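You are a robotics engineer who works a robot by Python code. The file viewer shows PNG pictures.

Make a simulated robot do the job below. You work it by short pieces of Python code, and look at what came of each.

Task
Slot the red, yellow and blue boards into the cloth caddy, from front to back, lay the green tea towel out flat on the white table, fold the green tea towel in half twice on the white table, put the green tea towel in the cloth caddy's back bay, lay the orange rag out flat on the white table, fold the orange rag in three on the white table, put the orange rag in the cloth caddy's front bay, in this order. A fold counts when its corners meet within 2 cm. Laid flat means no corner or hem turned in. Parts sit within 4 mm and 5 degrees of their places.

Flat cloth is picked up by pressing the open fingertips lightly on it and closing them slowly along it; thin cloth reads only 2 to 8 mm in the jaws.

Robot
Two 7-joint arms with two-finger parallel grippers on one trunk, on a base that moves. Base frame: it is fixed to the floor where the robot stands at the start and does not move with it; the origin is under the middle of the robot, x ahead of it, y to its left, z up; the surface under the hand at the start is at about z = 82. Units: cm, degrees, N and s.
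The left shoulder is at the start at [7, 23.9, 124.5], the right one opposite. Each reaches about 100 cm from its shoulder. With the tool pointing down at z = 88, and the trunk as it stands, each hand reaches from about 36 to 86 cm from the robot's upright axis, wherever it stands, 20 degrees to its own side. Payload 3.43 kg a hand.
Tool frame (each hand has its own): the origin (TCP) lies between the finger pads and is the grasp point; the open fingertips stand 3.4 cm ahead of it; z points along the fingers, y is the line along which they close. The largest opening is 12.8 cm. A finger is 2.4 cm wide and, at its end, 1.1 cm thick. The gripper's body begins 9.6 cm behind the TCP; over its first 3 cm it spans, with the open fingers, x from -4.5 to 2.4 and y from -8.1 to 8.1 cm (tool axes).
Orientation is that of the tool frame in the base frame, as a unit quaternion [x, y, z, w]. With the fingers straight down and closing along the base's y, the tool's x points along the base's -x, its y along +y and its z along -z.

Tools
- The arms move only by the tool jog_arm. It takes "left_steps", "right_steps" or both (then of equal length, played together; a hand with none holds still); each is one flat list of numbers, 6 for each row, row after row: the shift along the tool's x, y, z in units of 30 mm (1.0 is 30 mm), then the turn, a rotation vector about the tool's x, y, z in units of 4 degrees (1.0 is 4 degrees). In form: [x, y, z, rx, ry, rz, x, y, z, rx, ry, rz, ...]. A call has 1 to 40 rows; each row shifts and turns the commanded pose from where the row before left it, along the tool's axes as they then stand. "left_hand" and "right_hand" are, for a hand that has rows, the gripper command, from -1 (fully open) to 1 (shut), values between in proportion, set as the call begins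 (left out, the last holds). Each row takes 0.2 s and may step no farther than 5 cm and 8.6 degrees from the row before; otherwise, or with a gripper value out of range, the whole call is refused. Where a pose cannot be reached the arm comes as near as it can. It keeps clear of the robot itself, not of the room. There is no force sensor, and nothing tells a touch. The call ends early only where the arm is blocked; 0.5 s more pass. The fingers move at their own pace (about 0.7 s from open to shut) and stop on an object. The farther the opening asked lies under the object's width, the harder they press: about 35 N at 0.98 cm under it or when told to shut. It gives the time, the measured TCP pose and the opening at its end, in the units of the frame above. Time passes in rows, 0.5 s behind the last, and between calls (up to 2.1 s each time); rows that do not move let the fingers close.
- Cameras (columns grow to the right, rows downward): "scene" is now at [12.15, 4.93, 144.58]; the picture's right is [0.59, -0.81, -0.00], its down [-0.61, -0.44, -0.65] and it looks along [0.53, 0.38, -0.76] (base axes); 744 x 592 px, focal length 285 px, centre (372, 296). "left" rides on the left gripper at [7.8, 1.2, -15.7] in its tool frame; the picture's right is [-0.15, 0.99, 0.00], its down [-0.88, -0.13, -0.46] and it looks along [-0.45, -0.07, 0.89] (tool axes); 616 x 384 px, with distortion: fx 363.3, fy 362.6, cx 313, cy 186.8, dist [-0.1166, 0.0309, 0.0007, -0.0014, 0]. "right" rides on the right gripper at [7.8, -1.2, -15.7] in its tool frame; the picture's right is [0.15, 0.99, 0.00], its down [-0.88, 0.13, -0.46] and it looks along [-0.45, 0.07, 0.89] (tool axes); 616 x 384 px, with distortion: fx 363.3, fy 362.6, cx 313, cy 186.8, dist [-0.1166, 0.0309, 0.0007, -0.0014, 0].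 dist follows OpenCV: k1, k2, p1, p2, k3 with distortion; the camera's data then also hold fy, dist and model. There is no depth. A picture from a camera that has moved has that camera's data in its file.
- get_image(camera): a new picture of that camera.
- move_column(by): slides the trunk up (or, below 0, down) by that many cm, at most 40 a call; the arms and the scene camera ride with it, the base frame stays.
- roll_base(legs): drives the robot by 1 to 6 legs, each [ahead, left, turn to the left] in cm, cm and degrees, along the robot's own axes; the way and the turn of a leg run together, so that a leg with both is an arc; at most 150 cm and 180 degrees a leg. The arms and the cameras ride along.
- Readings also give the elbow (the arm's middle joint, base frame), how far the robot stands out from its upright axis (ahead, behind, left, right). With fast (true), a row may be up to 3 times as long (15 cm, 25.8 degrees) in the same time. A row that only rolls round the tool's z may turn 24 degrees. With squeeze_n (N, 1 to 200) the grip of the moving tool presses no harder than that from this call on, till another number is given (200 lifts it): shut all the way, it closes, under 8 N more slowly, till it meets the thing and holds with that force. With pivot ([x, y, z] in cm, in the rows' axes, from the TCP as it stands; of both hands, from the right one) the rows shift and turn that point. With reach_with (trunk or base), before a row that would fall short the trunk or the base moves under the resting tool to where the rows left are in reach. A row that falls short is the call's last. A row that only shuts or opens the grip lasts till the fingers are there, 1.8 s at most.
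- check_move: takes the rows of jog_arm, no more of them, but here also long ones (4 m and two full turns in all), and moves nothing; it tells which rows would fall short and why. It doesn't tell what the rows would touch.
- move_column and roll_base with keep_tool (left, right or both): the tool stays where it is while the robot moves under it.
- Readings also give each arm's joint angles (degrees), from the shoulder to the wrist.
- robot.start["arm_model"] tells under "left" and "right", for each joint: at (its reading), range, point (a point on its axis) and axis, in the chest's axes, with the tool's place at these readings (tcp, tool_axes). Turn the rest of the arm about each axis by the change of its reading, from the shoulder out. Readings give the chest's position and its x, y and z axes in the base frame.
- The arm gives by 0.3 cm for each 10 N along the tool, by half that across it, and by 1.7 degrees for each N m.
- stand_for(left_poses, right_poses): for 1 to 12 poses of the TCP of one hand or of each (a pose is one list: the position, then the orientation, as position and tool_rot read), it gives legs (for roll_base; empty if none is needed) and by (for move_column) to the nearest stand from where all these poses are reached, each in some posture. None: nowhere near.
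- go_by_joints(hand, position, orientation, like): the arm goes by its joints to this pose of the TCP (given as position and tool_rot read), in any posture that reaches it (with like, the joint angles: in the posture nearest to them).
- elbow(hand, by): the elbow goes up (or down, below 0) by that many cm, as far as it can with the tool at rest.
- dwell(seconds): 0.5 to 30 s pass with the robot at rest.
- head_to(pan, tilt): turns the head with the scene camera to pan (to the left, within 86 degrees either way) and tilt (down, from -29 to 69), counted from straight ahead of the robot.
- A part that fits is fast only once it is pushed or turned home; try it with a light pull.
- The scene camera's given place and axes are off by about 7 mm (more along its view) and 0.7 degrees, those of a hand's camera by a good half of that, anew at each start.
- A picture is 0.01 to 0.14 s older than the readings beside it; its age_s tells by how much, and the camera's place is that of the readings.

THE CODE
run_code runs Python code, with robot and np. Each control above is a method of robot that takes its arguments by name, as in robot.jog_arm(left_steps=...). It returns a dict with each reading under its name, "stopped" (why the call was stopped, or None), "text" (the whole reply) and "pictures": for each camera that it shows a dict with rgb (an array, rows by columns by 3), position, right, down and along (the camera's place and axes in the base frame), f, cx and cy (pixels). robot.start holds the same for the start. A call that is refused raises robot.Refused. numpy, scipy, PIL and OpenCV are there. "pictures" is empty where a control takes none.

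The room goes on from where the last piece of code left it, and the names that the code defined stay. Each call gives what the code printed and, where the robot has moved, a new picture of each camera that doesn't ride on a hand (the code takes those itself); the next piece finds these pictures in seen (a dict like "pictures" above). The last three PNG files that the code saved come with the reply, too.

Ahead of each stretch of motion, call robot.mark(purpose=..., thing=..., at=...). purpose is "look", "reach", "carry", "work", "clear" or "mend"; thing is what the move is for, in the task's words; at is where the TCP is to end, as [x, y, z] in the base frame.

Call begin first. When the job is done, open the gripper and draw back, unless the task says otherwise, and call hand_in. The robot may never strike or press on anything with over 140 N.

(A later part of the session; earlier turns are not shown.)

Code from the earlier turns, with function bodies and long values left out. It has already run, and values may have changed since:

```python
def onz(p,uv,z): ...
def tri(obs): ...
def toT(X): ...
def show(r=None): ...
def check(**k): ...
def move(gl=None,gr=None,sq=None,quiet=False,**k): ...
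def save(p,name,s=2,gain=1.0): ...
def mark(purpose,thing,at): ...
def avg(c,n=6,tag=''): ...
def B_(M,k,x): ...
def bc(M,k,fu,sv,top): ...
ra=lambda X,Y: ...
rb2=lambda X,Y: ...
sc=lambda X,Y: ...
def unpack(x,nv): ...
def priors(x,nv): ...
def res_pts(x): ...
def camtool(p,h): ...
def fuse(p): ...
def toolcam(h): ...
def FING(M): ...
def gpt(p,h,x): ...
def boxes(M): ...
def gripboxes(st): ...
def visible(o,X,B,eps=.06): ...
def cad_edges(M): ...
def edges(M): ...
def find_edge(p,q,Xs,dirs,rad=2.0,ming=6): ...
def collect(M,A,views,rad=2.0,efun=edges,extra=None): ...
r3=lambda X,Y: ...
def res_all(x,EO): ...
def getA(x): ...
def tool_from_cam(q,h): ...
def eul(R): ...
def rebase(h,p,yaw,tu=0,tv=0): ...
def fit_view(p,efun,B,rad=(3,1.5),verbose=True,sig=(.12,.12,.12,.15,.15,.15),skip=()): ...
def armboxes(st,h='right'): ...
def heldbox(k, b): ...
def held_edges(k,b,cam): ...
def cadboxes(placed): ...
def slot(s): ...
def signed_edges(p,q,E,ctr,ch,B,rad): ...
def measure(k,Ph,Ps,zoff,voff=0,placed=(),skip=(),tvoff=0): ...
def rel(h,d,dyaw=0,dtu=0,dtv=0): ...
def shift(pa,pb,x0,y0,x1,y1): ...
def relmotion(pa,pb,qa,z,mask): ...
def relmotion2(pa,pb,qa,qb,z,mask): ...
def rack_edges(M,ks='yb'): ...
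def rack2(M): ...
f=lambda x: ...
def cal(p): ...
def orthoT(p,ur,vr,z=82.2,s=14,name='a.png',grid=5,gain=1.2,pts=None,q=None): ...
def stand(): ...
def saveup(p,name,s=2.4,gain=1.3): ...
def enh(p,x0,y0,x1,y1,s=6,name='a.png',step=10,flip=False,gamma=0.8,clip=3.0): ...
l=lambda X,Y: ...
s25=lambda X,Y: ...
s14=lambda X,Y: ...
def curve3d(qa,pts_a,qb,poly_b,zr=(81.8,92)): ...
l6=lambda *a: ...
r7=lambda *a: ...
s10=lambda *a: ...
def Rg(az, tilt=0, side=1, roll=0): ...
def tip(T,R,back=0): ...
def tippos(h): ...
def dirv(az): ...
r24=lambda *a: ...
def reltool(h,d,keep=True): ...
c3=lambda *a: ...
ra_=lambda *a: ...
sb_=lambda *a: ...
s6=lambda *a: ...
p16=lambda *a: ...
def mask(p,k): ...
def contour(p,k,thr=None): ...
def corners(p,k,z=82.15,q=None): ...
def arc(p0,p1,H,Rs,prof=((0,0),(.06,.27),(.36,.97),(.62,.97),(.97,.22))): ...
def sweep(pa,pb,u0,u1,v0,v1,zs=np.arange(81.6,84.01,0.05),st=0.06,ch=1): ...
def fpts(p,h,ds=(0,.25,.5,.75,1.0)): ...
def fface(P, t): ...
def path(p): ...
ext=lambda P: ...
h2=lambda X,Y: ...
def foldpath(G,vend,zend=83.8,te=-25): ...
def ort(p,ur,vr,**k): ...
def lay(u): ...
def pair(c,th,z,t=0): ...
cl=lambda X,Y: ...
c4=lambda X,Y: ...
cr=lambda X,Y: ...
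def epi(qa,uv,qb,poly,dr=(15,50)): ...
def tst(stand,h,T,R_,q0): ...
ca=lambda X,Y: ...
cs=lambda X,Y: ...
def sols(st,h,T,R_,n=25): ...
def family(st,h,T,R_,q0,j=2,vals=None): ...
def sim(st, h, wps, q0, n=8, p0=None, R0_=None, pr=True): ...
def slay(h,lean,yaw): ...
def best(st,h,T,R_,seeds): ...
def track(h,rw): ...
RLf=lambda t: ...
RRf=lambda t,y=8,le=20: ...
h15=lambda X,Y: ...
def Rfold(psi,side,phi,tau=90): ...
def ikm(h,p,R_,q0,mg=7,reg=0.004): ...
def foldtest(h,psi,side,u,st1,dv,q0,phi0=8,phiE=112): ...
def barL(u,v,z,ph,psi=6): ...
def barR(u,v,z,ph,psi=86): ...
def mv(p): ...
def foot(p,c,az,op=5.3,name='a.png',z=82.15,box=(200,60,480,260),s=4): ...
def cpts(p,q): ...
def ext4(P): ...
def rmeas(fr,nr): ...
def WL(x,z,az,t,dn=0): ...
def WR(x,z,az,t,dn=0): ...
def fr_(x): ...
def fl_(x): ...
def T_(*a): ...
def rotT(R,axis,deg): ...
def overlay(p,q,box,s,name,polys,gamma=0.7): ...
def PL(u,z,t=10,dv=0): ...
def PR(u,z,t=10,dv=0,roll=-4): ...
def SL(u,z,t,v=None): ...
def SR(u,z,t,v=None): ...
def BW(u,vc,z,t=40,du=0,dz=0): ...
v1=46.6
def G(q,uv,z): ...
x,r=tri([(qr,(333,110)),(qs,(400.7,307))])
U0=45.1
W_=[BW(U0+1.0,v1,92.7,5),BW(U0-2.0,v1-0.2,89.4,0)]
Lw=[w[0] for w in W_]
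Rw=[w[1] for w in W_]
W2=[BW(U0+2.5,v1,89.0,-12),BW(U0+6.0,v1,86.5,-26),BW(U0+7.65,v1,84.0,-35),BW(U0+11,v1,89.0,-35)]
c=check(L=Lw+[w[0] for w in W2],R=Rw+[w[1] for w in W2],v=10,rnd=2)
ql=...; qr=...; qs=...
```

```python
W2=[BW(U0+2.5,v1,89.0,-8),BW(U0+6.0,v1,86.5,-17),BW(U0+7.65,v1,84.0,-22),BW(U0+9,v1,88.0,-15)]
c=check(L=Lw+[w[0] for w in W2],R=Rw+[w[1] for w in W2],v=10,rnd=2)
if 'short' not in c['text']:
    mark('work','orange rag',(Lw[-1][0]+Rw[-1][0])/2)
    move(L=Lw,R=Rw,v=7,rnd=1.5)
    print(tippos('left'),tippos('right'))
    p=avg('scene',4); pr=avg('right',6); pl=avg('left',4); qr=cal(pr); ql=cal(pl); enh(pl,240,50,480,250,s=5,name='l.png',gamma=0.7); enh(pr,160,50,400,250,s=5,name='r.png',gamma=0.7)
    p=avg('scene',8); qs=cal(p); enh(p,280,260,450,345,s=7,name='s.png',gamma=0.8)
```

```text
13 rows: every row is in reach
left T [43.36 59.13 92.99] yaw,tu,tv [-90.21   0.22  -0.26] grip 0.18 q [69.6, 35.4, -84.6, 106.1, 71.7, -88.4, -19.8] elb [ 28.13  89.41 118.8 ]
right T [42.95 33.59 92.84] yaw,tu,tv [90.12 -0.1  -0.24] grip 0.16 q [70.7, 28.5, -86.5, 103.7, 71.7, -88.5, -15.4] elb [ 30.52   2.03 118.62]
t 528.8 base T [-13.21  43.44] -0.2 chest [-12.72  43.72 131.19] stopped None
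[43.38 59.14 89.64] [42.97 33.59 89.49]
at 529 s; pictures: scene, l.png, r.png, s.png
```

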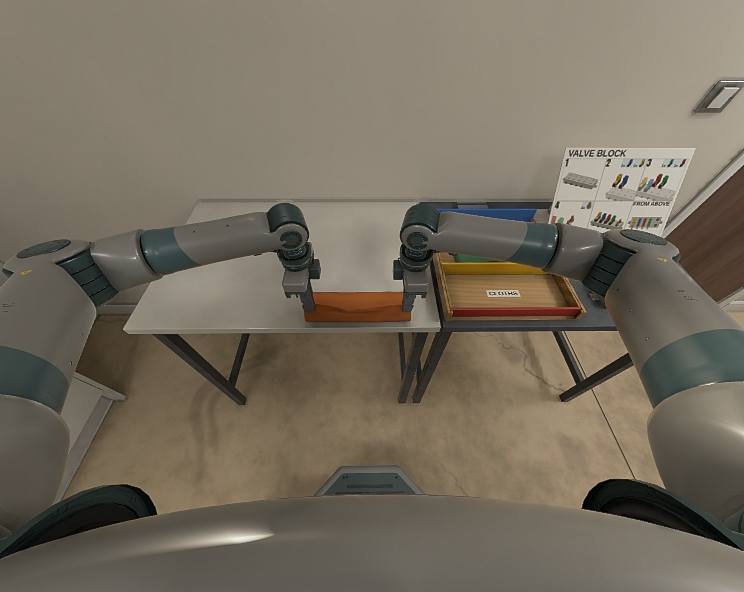

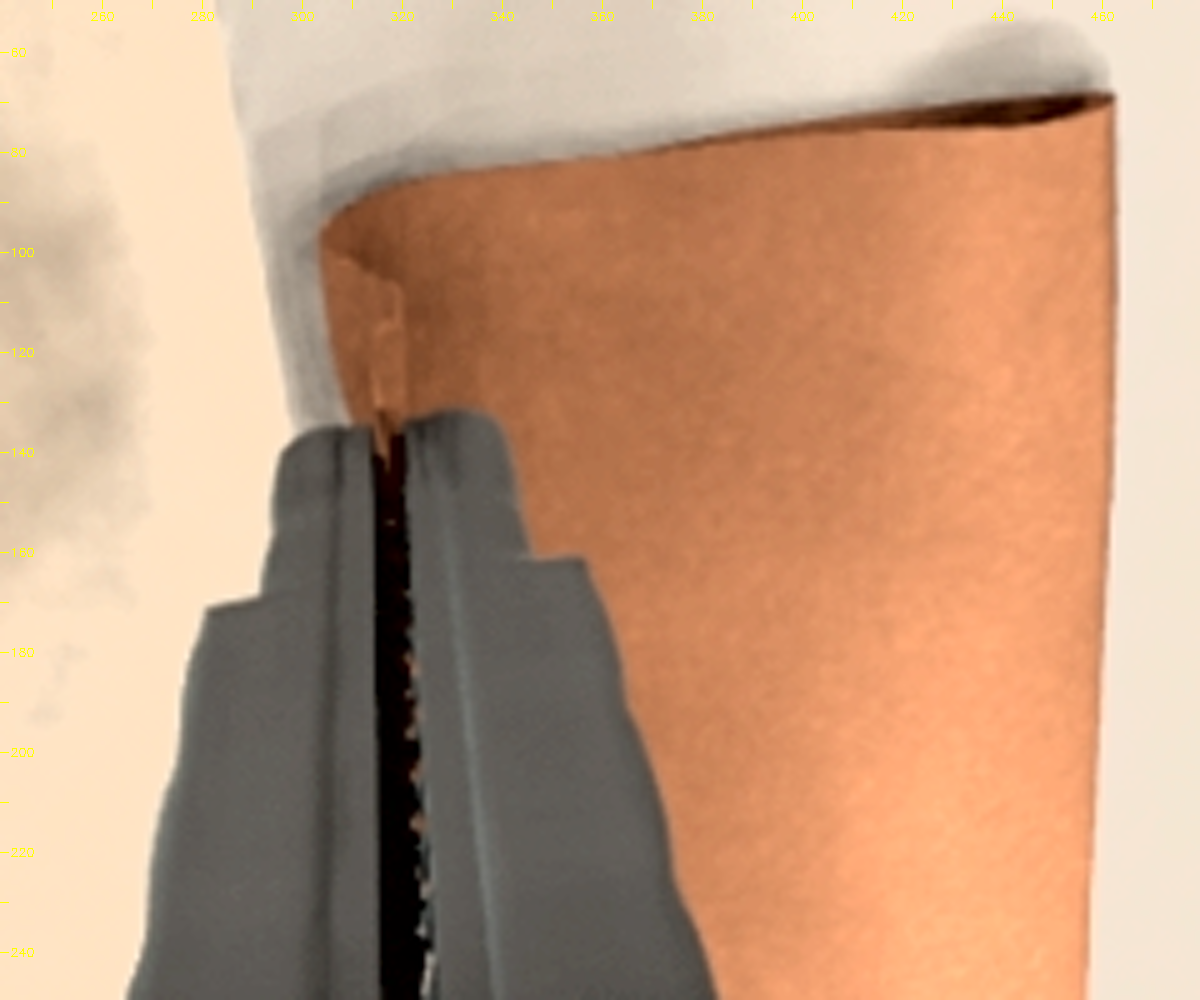

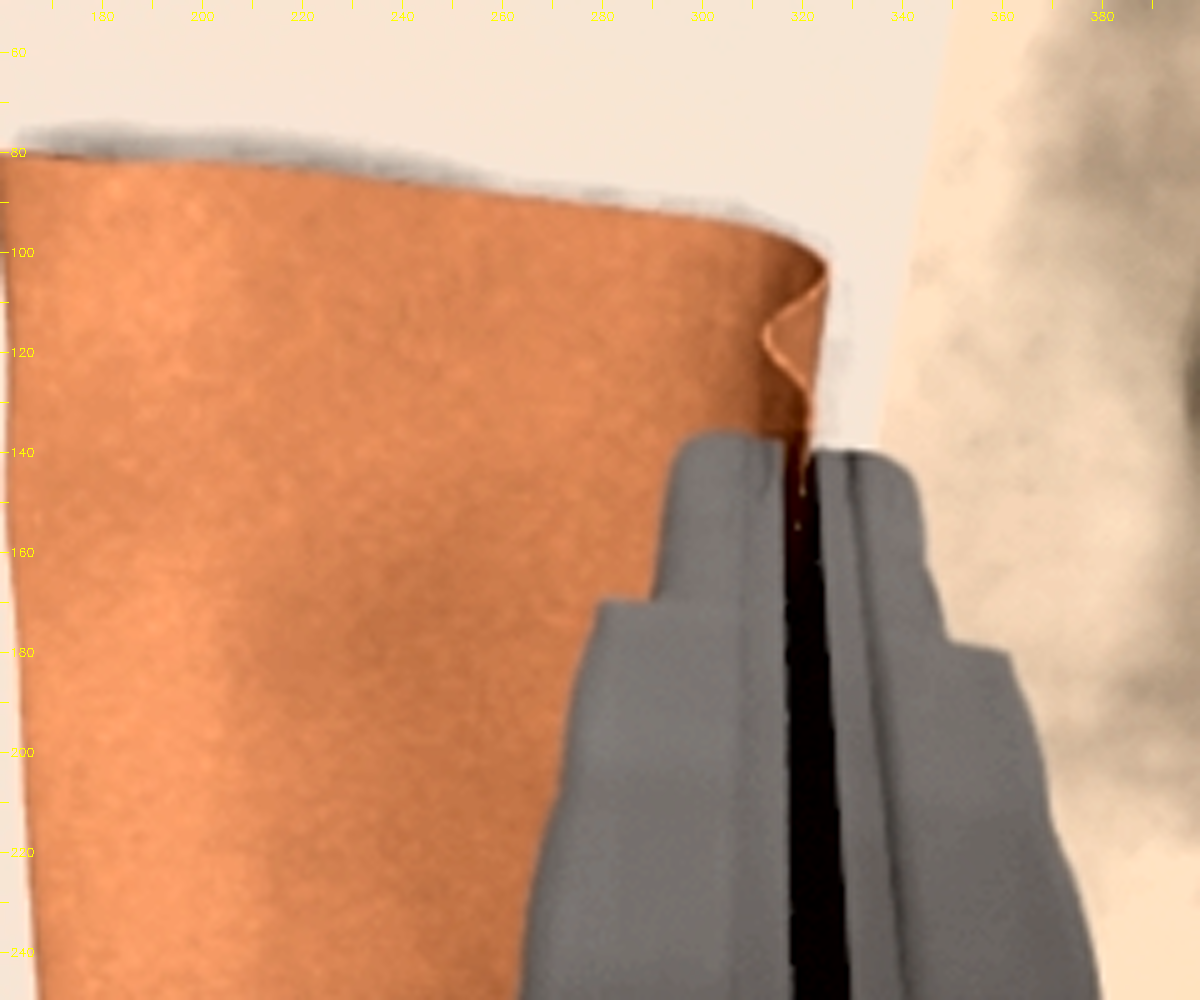

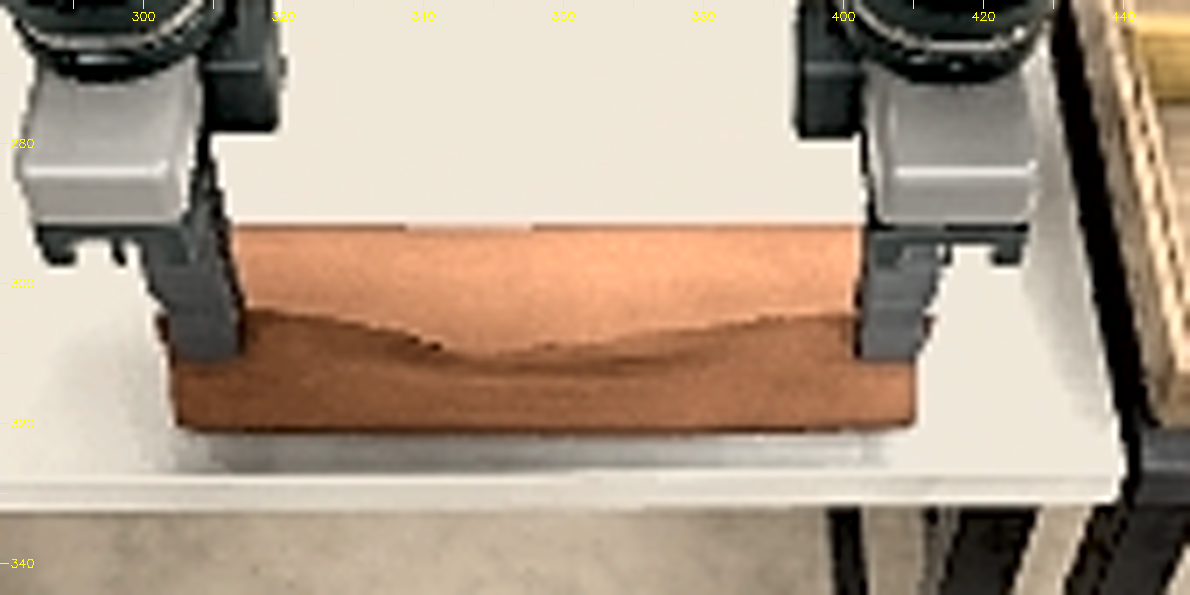

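```python
print('crease L',G(ql,(462,68.5),82.6),G(ql,(457,248),82.6),'edge',G(ql,(330,85),82.4),G(ql,(304,97),84))
print('crease R',G(qr,(160,80.5),82.6),G(qr,(167,248),82.6),'edge',G(qr,(300,93),82.4),G(qr,(325,102),84))
HS=12.88
W2=[BW(U0+2.5,v1,89.0,-8),BW(U0+5.9,v1,86.6,-17),BW(U0+7.7,v1,84.1,-22)]
Lw=[w[0] for w in W2]; Rw=[w[1] for w in W2]
mark('work','orange rag',(Lw[-1][0]+Rw[-1][0])/2)
move(L=Lw,R=Rw,v=7,rnd=1.5)
print(tippos('left'),tippos('right'))
p=avg('scene',4); pr=avg('right',6); pl=avg('left',4); qr=cal(pr); ql=cal(pl); enh(pl,130,70,390,260,s=5,name='l.png',gamma=0.7); enh(pr,250,70,510,260,s=5,name='r.png',gamma=0.7)
p=avg('scene',8); qs=cal(p); enh(p,290,260,430,335,s=9,name='s.png',gamma=0.8)
```

```text
crease L [54.03 61.29 82.6 ] [54.06 45.39 82.6 ] edge [44.52 61.37 82.4 ] [42.63 61.14 84.  ]
crease R [53.92 32.28 82.6 ] [53.93 46.59 82.6 ] edge [44.3 31.9 82.4] [42.61 31.87 84.  ]
left T [53.86 59.57 87.08] yaw,tu,tv [-89.98  -0.12  21.77] grip 0.18 q [70.0, 15.5, -83.5, 49.8, 86.7, -96.1, -55.6] elb [ 33.33  75.84 116.96]
right T [53.95 33.68 87.14] yaw,tu,tv [90.07  0.12 21.83] grip 0.16 q [70.8, 8.5, -85.1, 44.9, 88.0, -95.2, -53.8] elb [ 33.88  16.45 117.15]
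t 531.9 base T [-13.21  43.44] -0.2 chest [-12.71  43.68 131.09] stopped None
[52.61 59.56 83.97] [52.7  33.69 84.03]
at 532 s; pictures: scene, l.png, r.png, s.png
```

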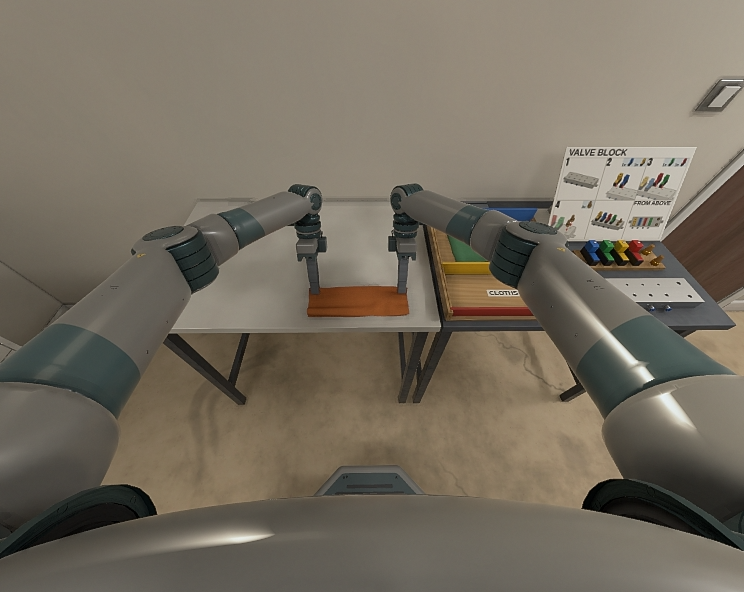

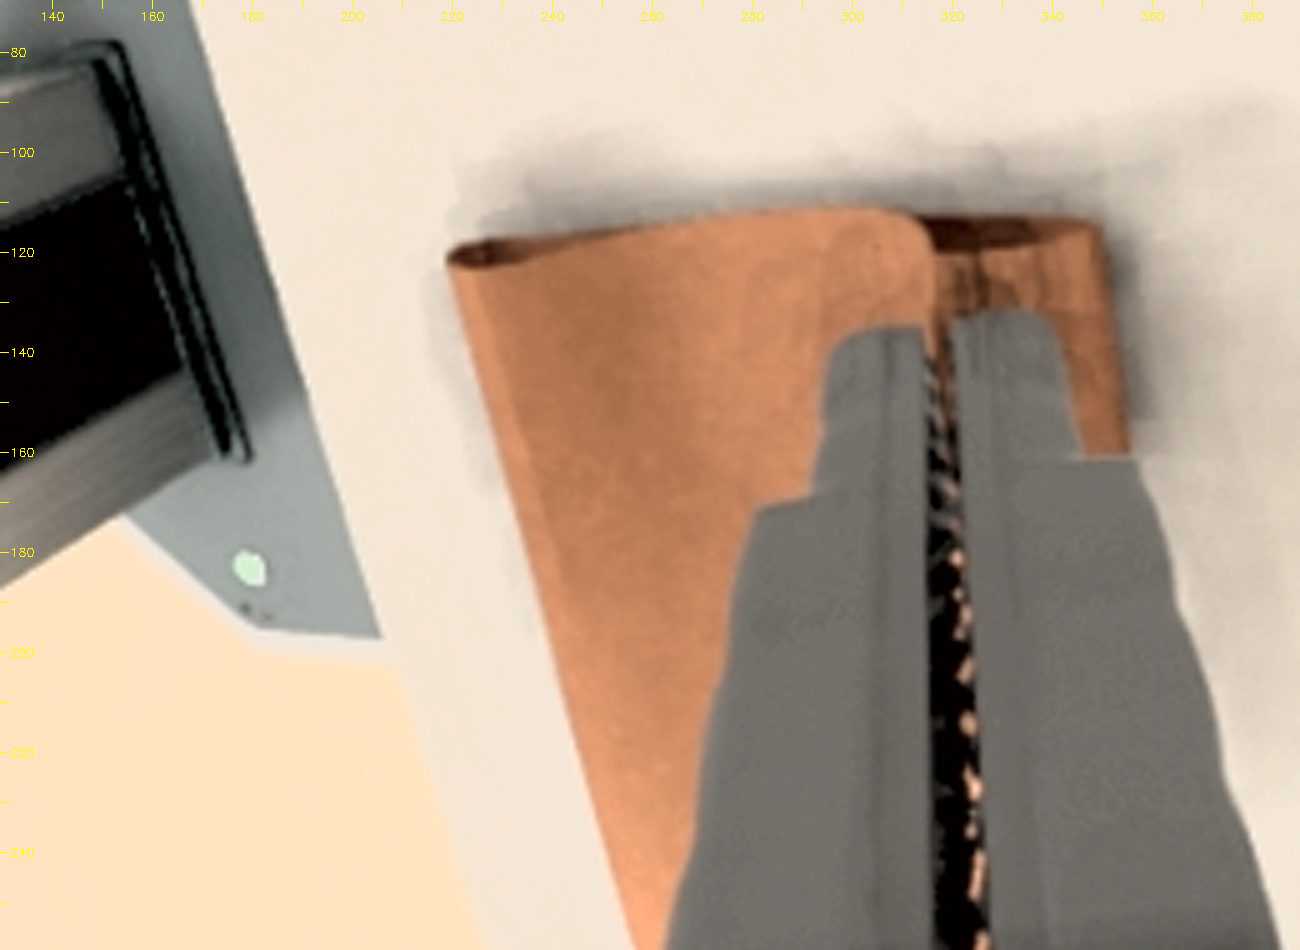

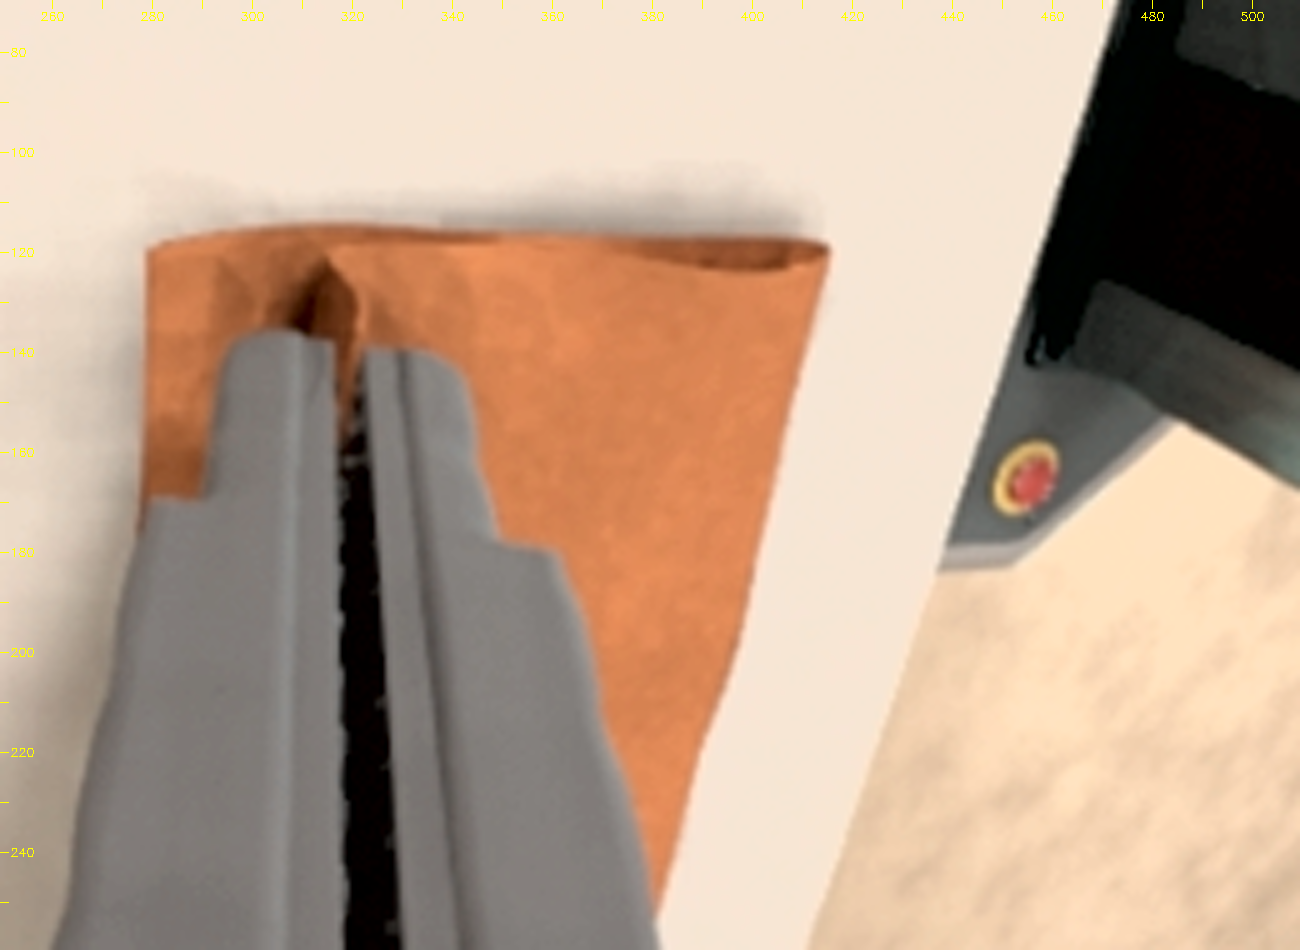

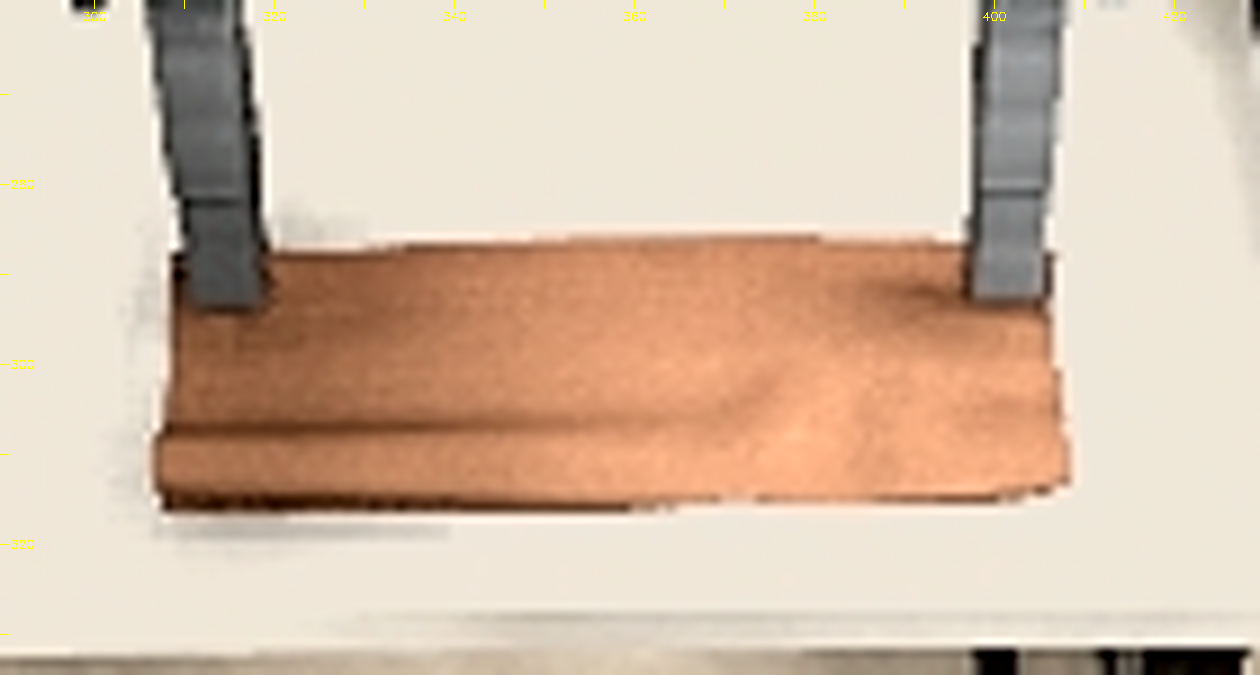

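```python
for uv in ((306.8,312),(307,315)):
    x,r=tri([(ql,(219,121.5)),(qs,uv)]); print('c2 L',toT(x).round(2),r)
x,r=tri([(qr,(415.5,119.5)),(qs,(408.3,312))]); print('c2 R',toT(x).round(2),r)
for z in (82.5,83,83.5): print(z,G(ql,(219,121.5),z),G(ql,(256,258),z),G(qr,(415.5,119.5),z),G(qr,(381,252),z))
print('c1',G(ql,(350,115),82.6),G(qr,(279,120),82.6))
enh(qs if False else p,385,295,420,325,s=28,name='s.png',gamma=0.9)
```

```text
c2 L [45.79 61.32 83.21] [0.08, 0.08]
c2 L [45.23 61.2  82.56] [0.02, 0.02]
c2 R [45.85 31.85 82.77] [0.1, 0.1]
82.5 [45.18 61.17 82.5 ] [45.17 49.75 82.5 ] [45.6  31.84 82.5 ] [45.33 42.31 82.5 ]
83 [45.59 61.33 83.  ] [45.57 50.22 83.  ] [46.02 31.68 83.  ] [45.76 41.85 83.  ]
83.5 [45.99 61.49 83.5 ] [45.97 50.68 83.5 ] [46.44 31.51 83.5 ] [46.19 41.39 83.5 ]
c1 [54.22 61.35 82.6 ] [54.51 32.06 82.6 ]
at 532 s; pictures: s.png
```

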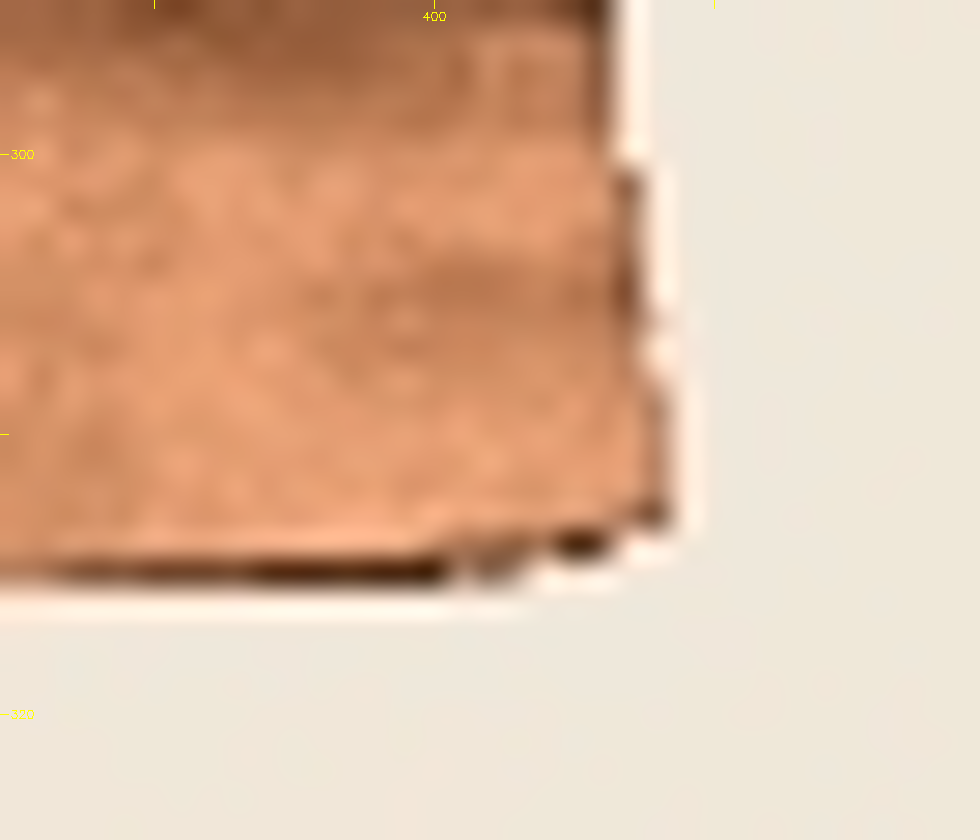

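```python
W1=[BW(U0+8.4,v1,87.6,-17)]
L2=[SL(U0+4.5,91,18,v1+12),SL(41.8,88,58,v1+10.5),SL(41.8,84.6,78,v1+10.3)]
R2=[SR(U0+4.5,91,18,v1-12),SR(41.8,88,58,v1-10.5),SR(41.8,84.6,78,v1-10.3)]
c=check(L=[W1[0][0]]+L2,R=[W1[0][1]]+R2,v=18,rnd=3)
if 'short' not in c['text']:
    mark('clear','orange rag',(L2[-1][0]+R2[-1][0])/2)
    move(L=[W1[0][0]],R=[W1[0][1]],gl=2.4,gr=2.4,v=7,keep=True,quiet=True)
    pr=avg('right',4); pl=avg('left',4); qr=cal(pr); ql=cal(pl); enh(pl,130,50,390,260,s=5,name='l.png',gamma=0.7); enh(pr,250,50,510,260,s=5,name='r.png',gamma=0.7)
    p=avg('scene',8); qs=cal(p); enh(p,290,260,430,335,s=9,name='s.png',gamma=0.8); show()
```

```text
17 rows: every row is in reach
left T [54.3  59.61 90.63] yaw,tu,tv [-89.96  -0.16  17.48] grip 2.36 q [72.6, 19.3, -83.6, 59.1, 86.5, -95.1, -50.1] elb [ 33.39  78.38 119.04]
right T [54.42 33.48 90.73] yaw,tu,tv [90.07  0.   17.47] grip 2.38 q [72.9, 12.7, -84.2, 55.2, 86.6, -94.8, -47.8] elb [ 34.43  13.12 119.13]
t 534.2 base T [-13.21  43.44] -0.2 chest [-12.63  43.72 131.25] stopped None
at 534 s; pictures: scene, l.png, r.png, s.png
```

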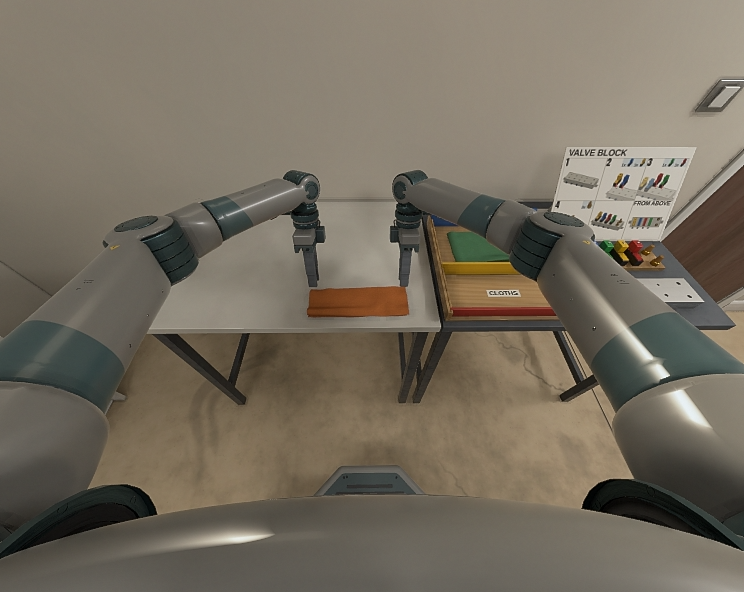

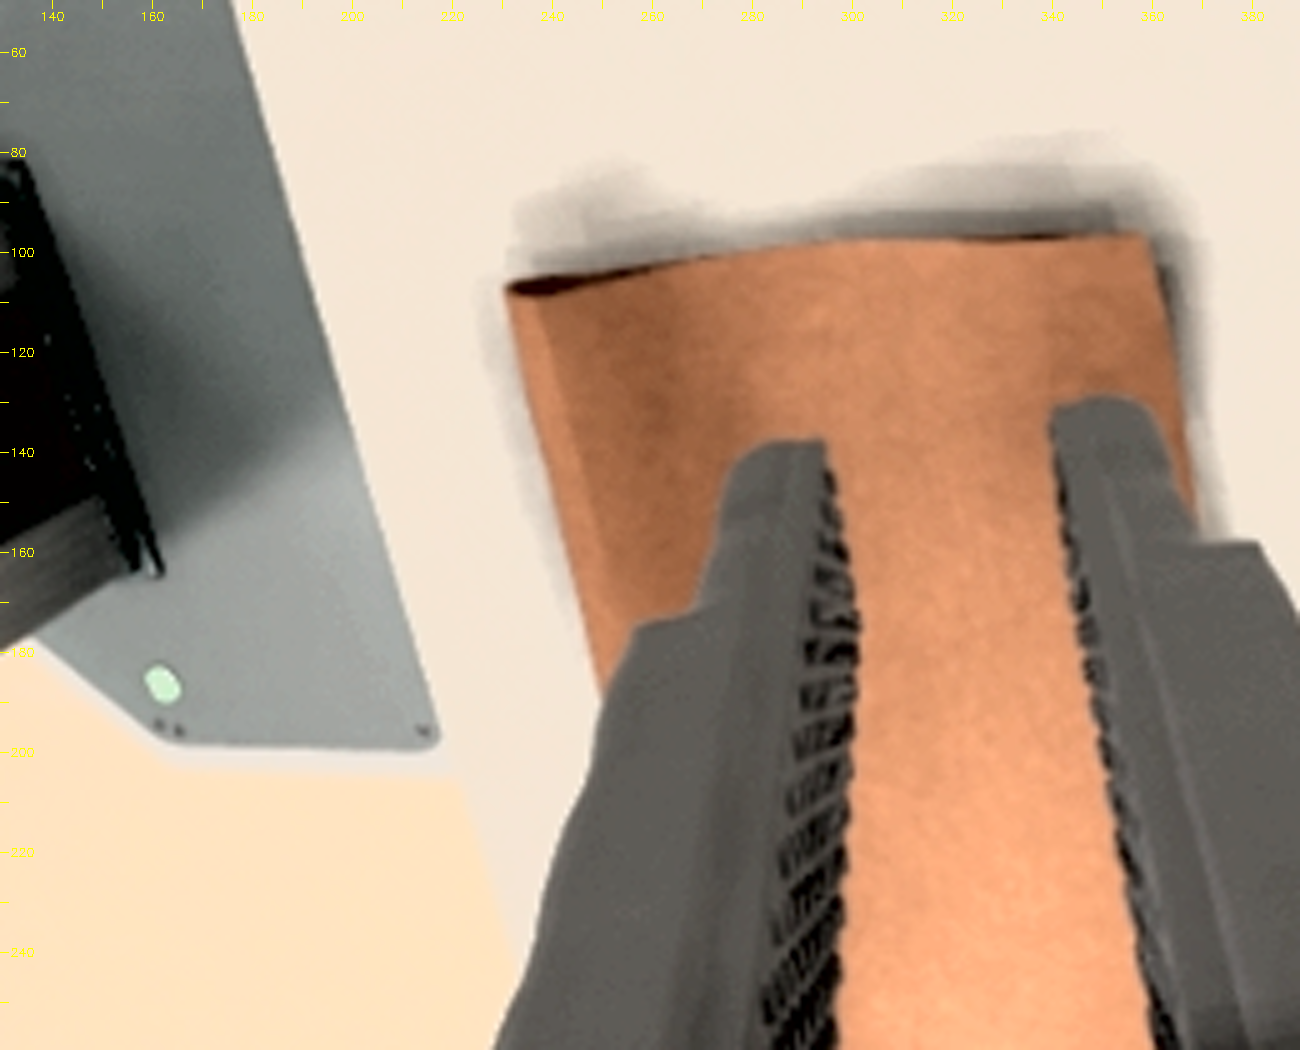

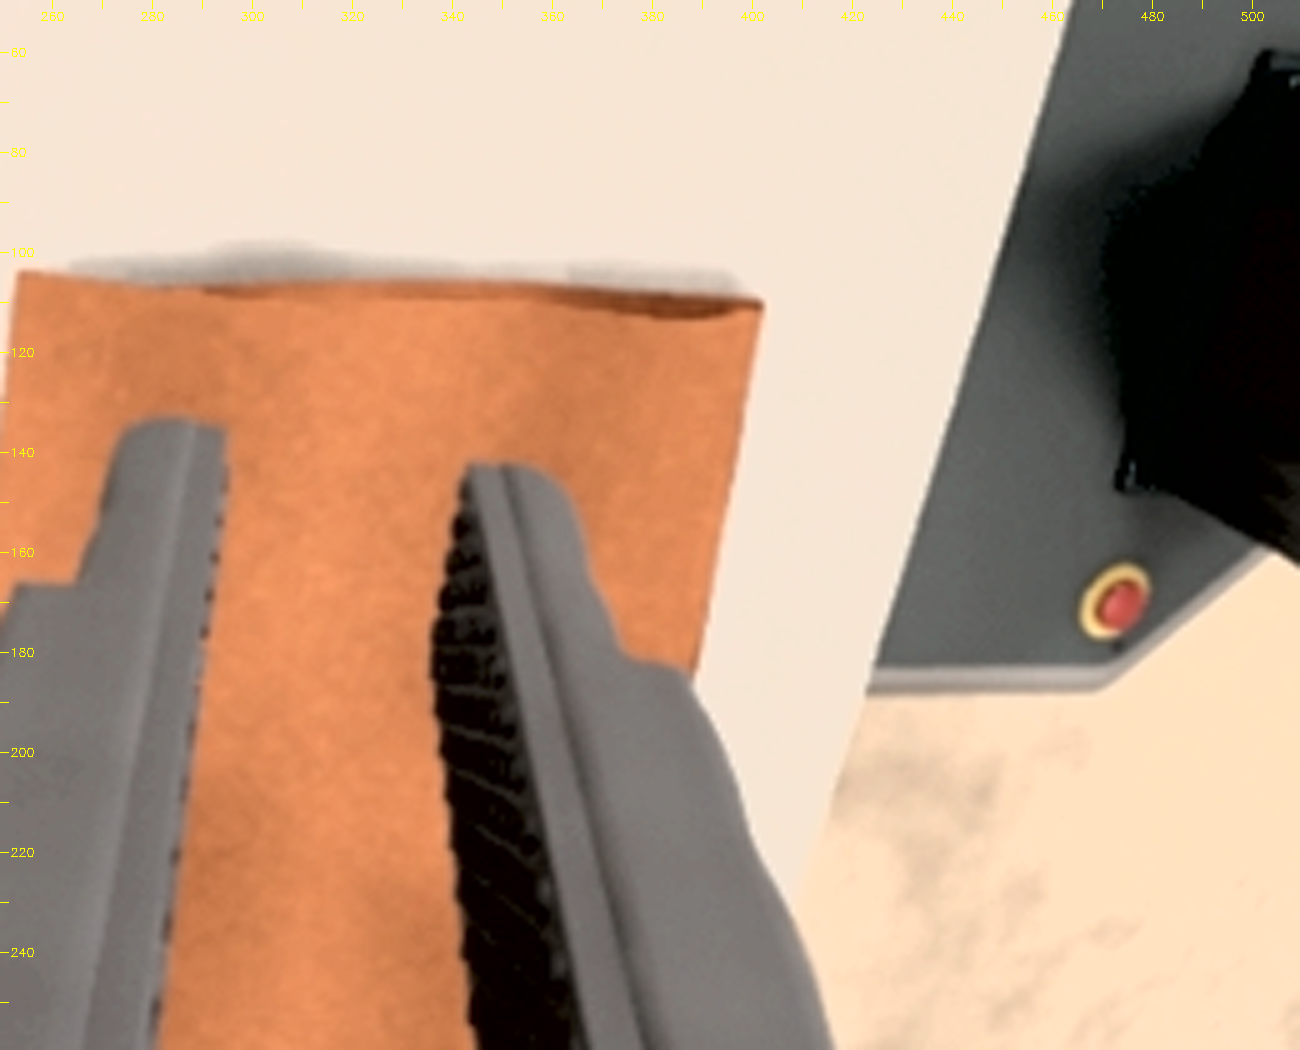

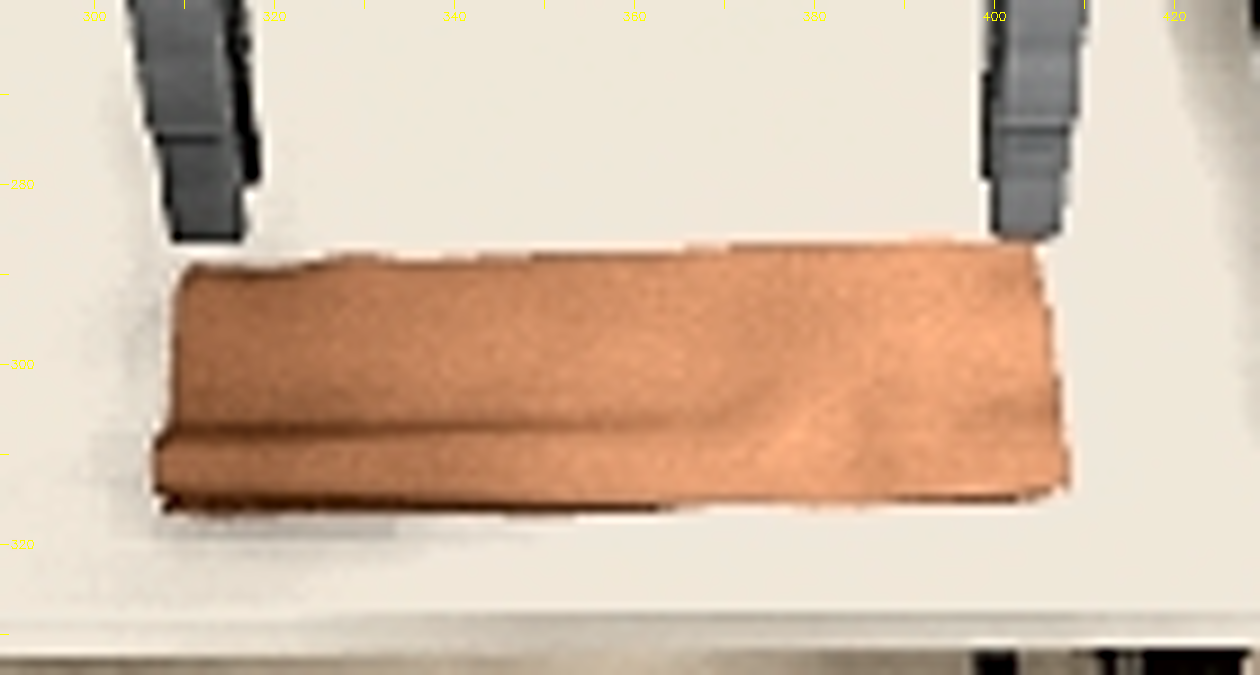

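```python
x,r=tri([(ql,(358,96)),(qs,(310,289))]); print('top L',toT(x).round(2),r, G(ql,(358,96),83.0))
x,r=tri([(qr,(253,103.5)),(qs,(404.5,286.7))]); print('top R',toT(x).round(2),r, G(qr,(253,103.5),82.6))
print('c2',G(ql,(230,107),83.1),G(qr,(402.5,110),82.8))
mark('reach','orange rag',(L2[-1][0]+R2[-1][0])/2)
move(L=L2,R=R2,v=18,rnd=3)
pr=avg('right',8); pl=avg('left',8); qr=cal(pr); ql=cal(pl); save(pl,'l.png',2,1.2); save(pr,'r.png',2,1.1)
```

```text
top L [54.75 61.46 82.71] [0.01, 0.01] [54.82 61.53 83.  ]
top R [56.04 32.17 82.04] [0.05, 0.05] [56.16 32.06 82.6 ]
c2 [45.54 61.43 83.1 ] [45.82 31.8  82.8 ]
left T [38.61 56.83 85.17] yaw,tu,tv [-90.11   0.17 -78.32] grip 2.36 q [44.1, 32.1, -111.9, 114.2, -43.6, -96.4, 19.8] elb [ 19.45  87.61 103.15]
right T [38.53 36.35 85.14] yaw,tu,tv [ 90.16   0.09 -78.23] grip 2.38 q [46.1, 23.2, -114.2, 110.7, -39.7, -101.1, 19.6] elb [ 21.73   5.46 102.  ]
t 538.1 base T [-13.21  43.44] -0.2 chest [-12.87  43.57 131.2 ] stopped None
at 538 s; pictures: scene, l.png, r.png
```

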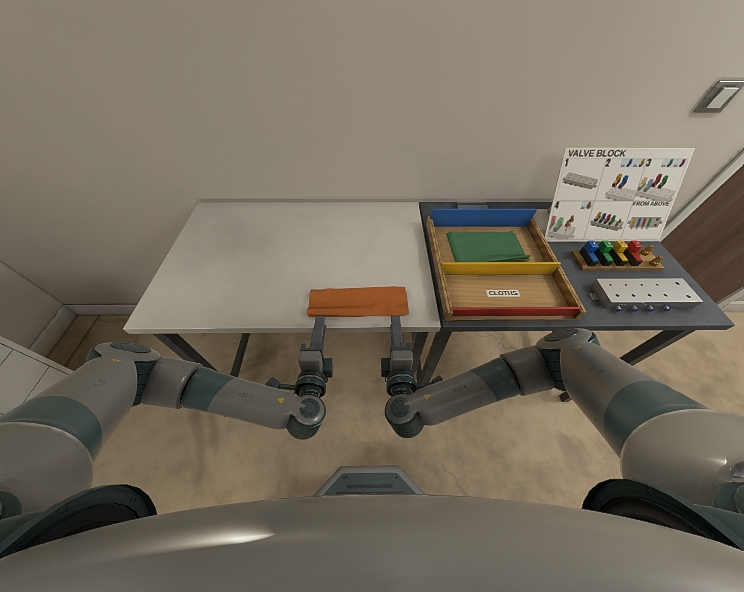

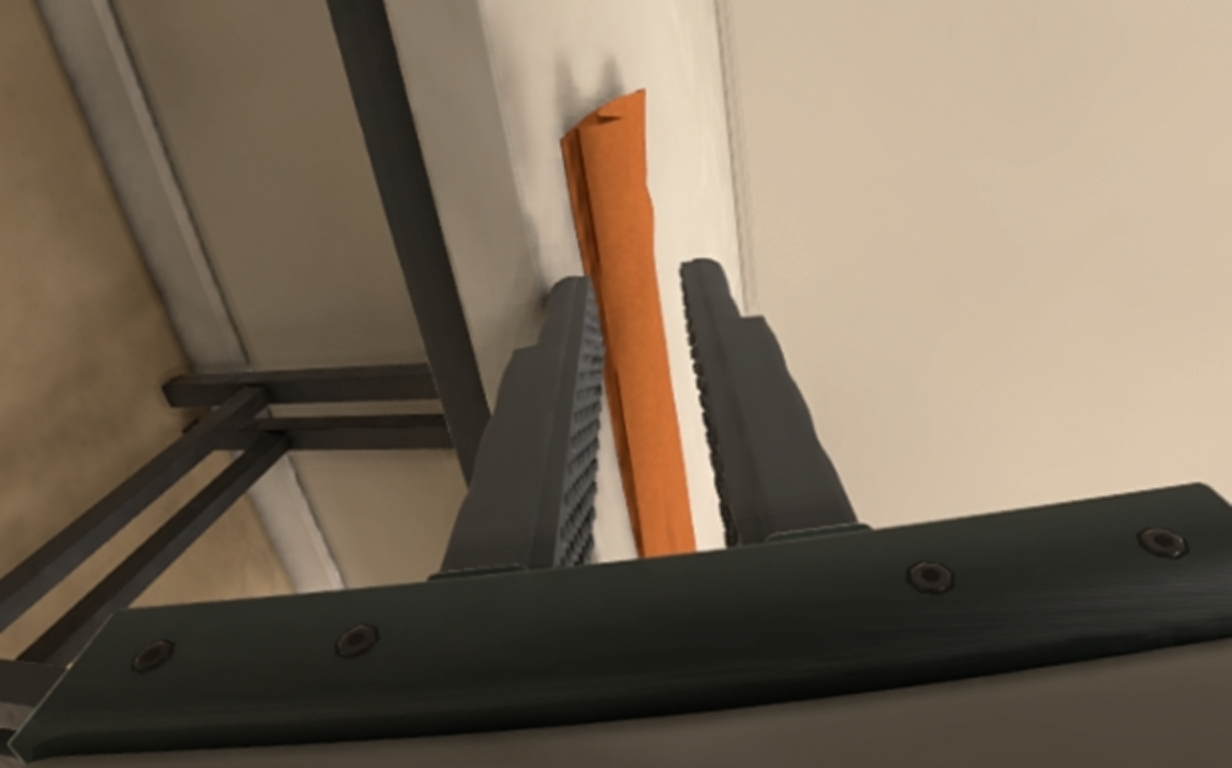

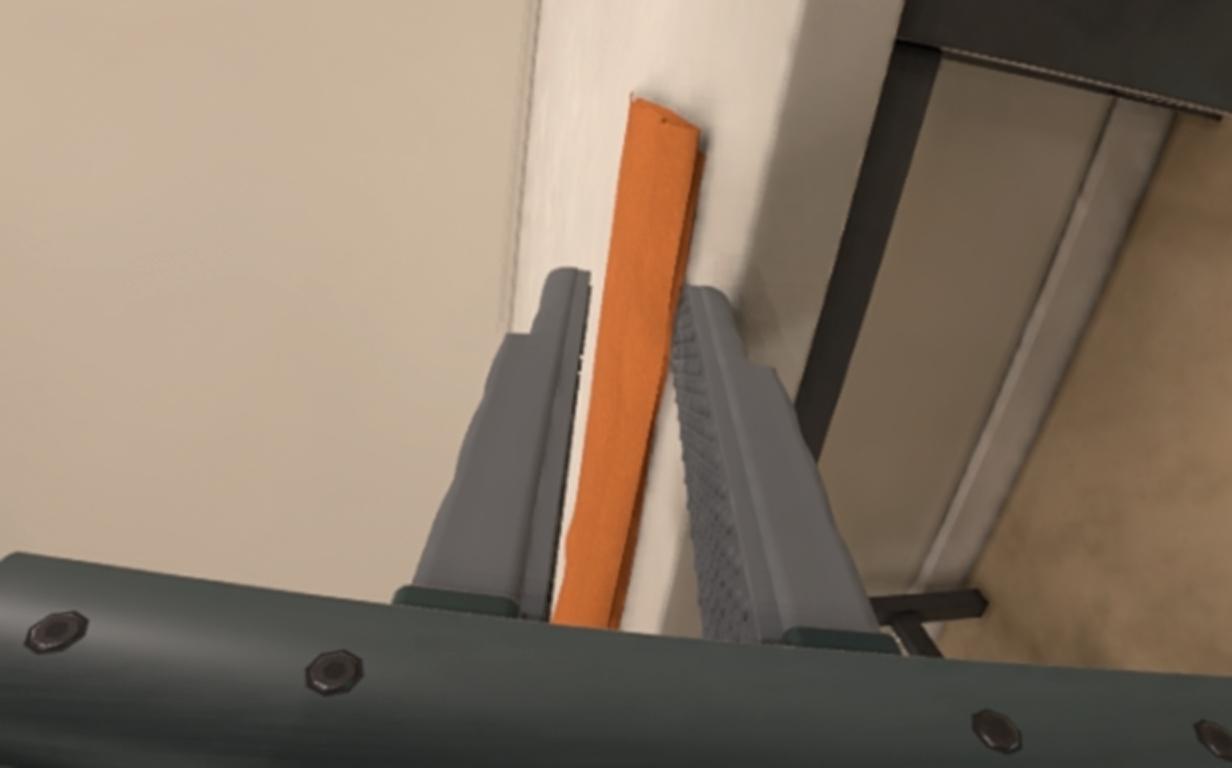

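```python
pr=avg('right',16); qr=cal(pr); enh(pr,305,35,370,150,s=11,name='r.png',gamma=0.8); enh(pl,265,35,335,140,s=11,name='l.png',gamma=0.8)
print('bottom R',G(qr,(353,76),82.15),G(qr,(353,76),82.3),'c2 R',G(qr,(349.5,64),82.6),G(qr,(349.5,64),82.8))
print('bottom L',G(ql,(280.5,70),82.2),G(ql,(280.5,70),82.4))
print('tips',tippos('left'),tippos('right'))
```

```text
bottom R [45.28 32.46 82.15] [44.85 32.39 82.3 ] c2 R [44.96 31.76 82.6 ] [44.36 31.67 82.8 ]
bottom L [44.56 61.18 82.2 ] [43.93 61.27 82.4 ]
tips [41.89 56.84 84.49] [41.81 36.35 84.46]
at 538 s; pictures: r.png, l.png
```

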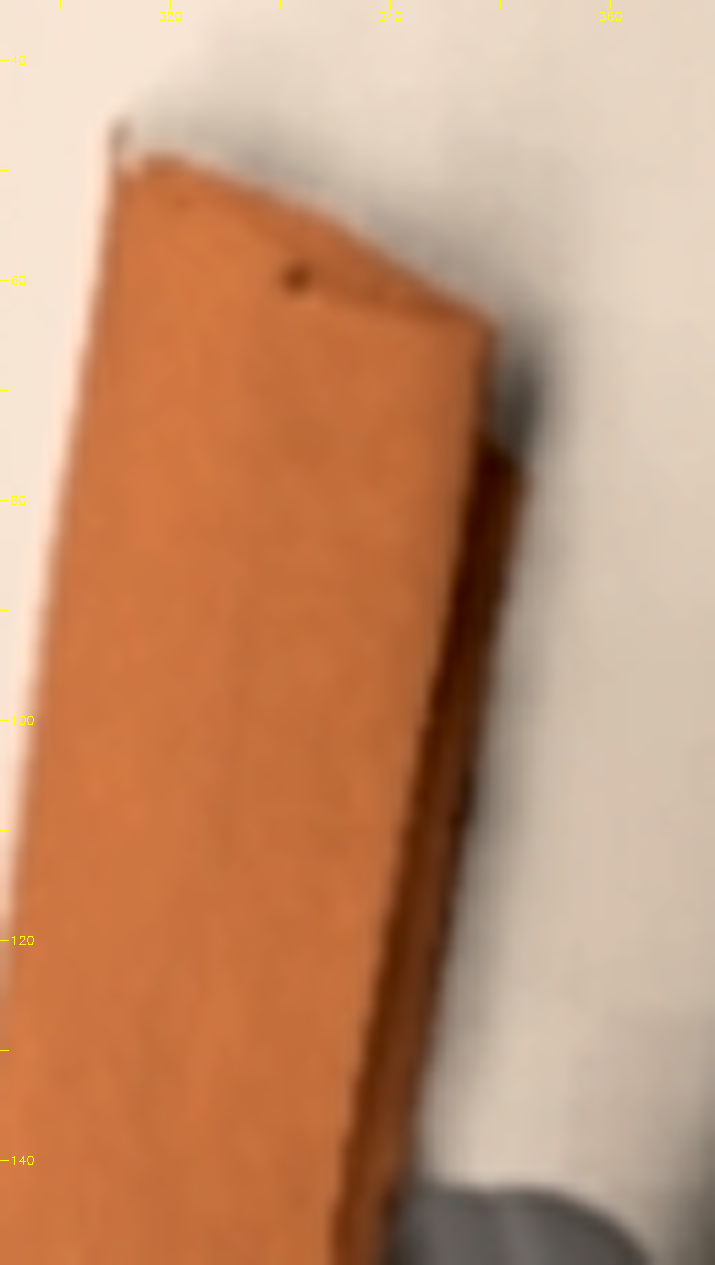

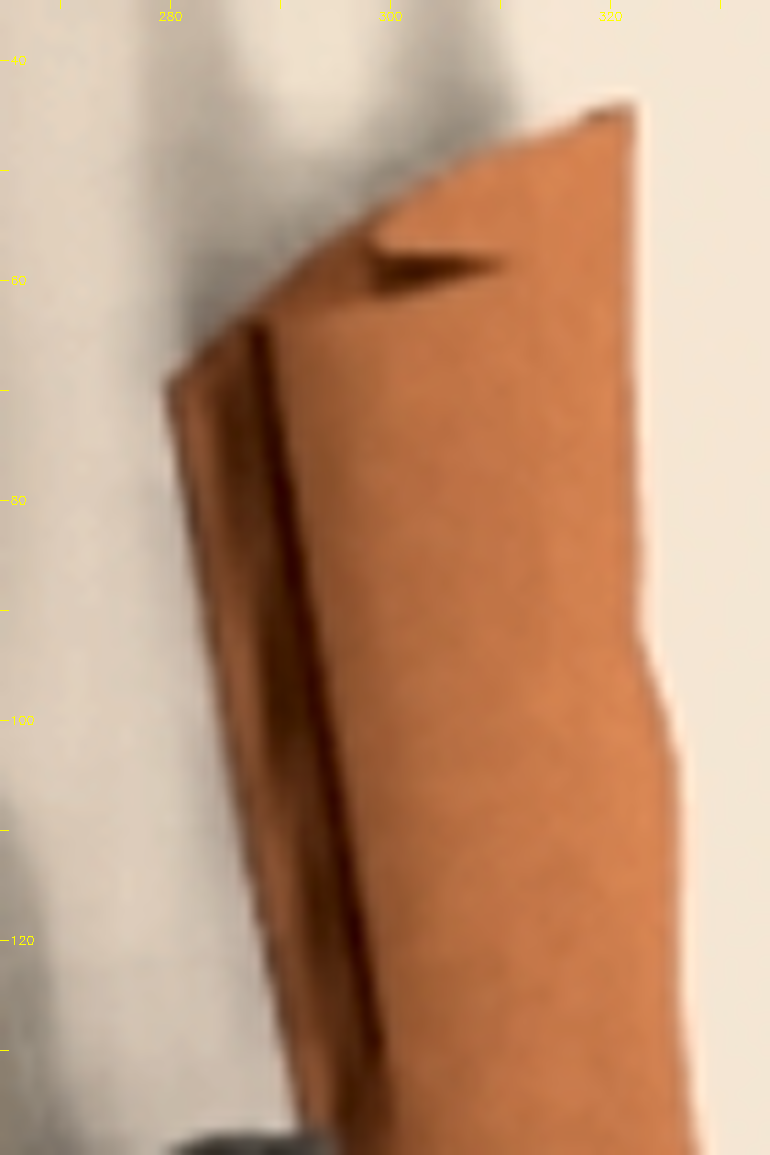

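```python
L2=[SL(44.5,88.5,42,57.0),SL(48.6,86.5,0,57.6)]
R2=[SR(44.5,88.5,42,35.0),SR(47.6,85.5,4,34.1),SR(47.6,83.8,0,34.1)]
L2=[L2[0],SL(48.3,86.8,4,57.6),L2[1]]
c=check(L=L2,R=R2,v=16,rnd=2)
if 'short' not in c['text']:
    mark('reach','orange rag',R2[-1][0])
    move(L=L2,R=R2,gl=0.3,gr=0.3,v=16,rnd=2)
    pr=avg('right',8); pl=avg('left',4); qr=cal(pr); ql=cal(pl); enh(pr,150,80,390,220,s=5,name='r.png',gamma=0.7); enh(pl,240,70,480,210,s=5,name='l.png',gamma=0.7)
    print(tippos('left'),tippos('right'))
```

```text
13 rows: every row is in reach
left T [48.62 57.49 90.08] yaw,tu,tv [-90.04   0.01   0.16] grip 0.33 q [70.5, 29.8, -87.0, 92.7, 72.6, -84.0, -26.6] elb [ 30.45  85.96 118.37]
right T [47.74 33.99 87.28] yaw,tu,tv [89.95  0.24 -0.1 ] grip 0.33 q [66.4, 24.6, -85.0, 90.3, 68.3, -84.8, -24.3] elb [ 30.49   4.92 115.34]
t 542.2 base T [-13.21  43.44] -0.2 chest [-12.74  43.71 131.21] stopped None
[48.61 57.49 86.73] [47.75 34.01 83.93]
at 542 s; pictures: scene, r.png, l.png
```

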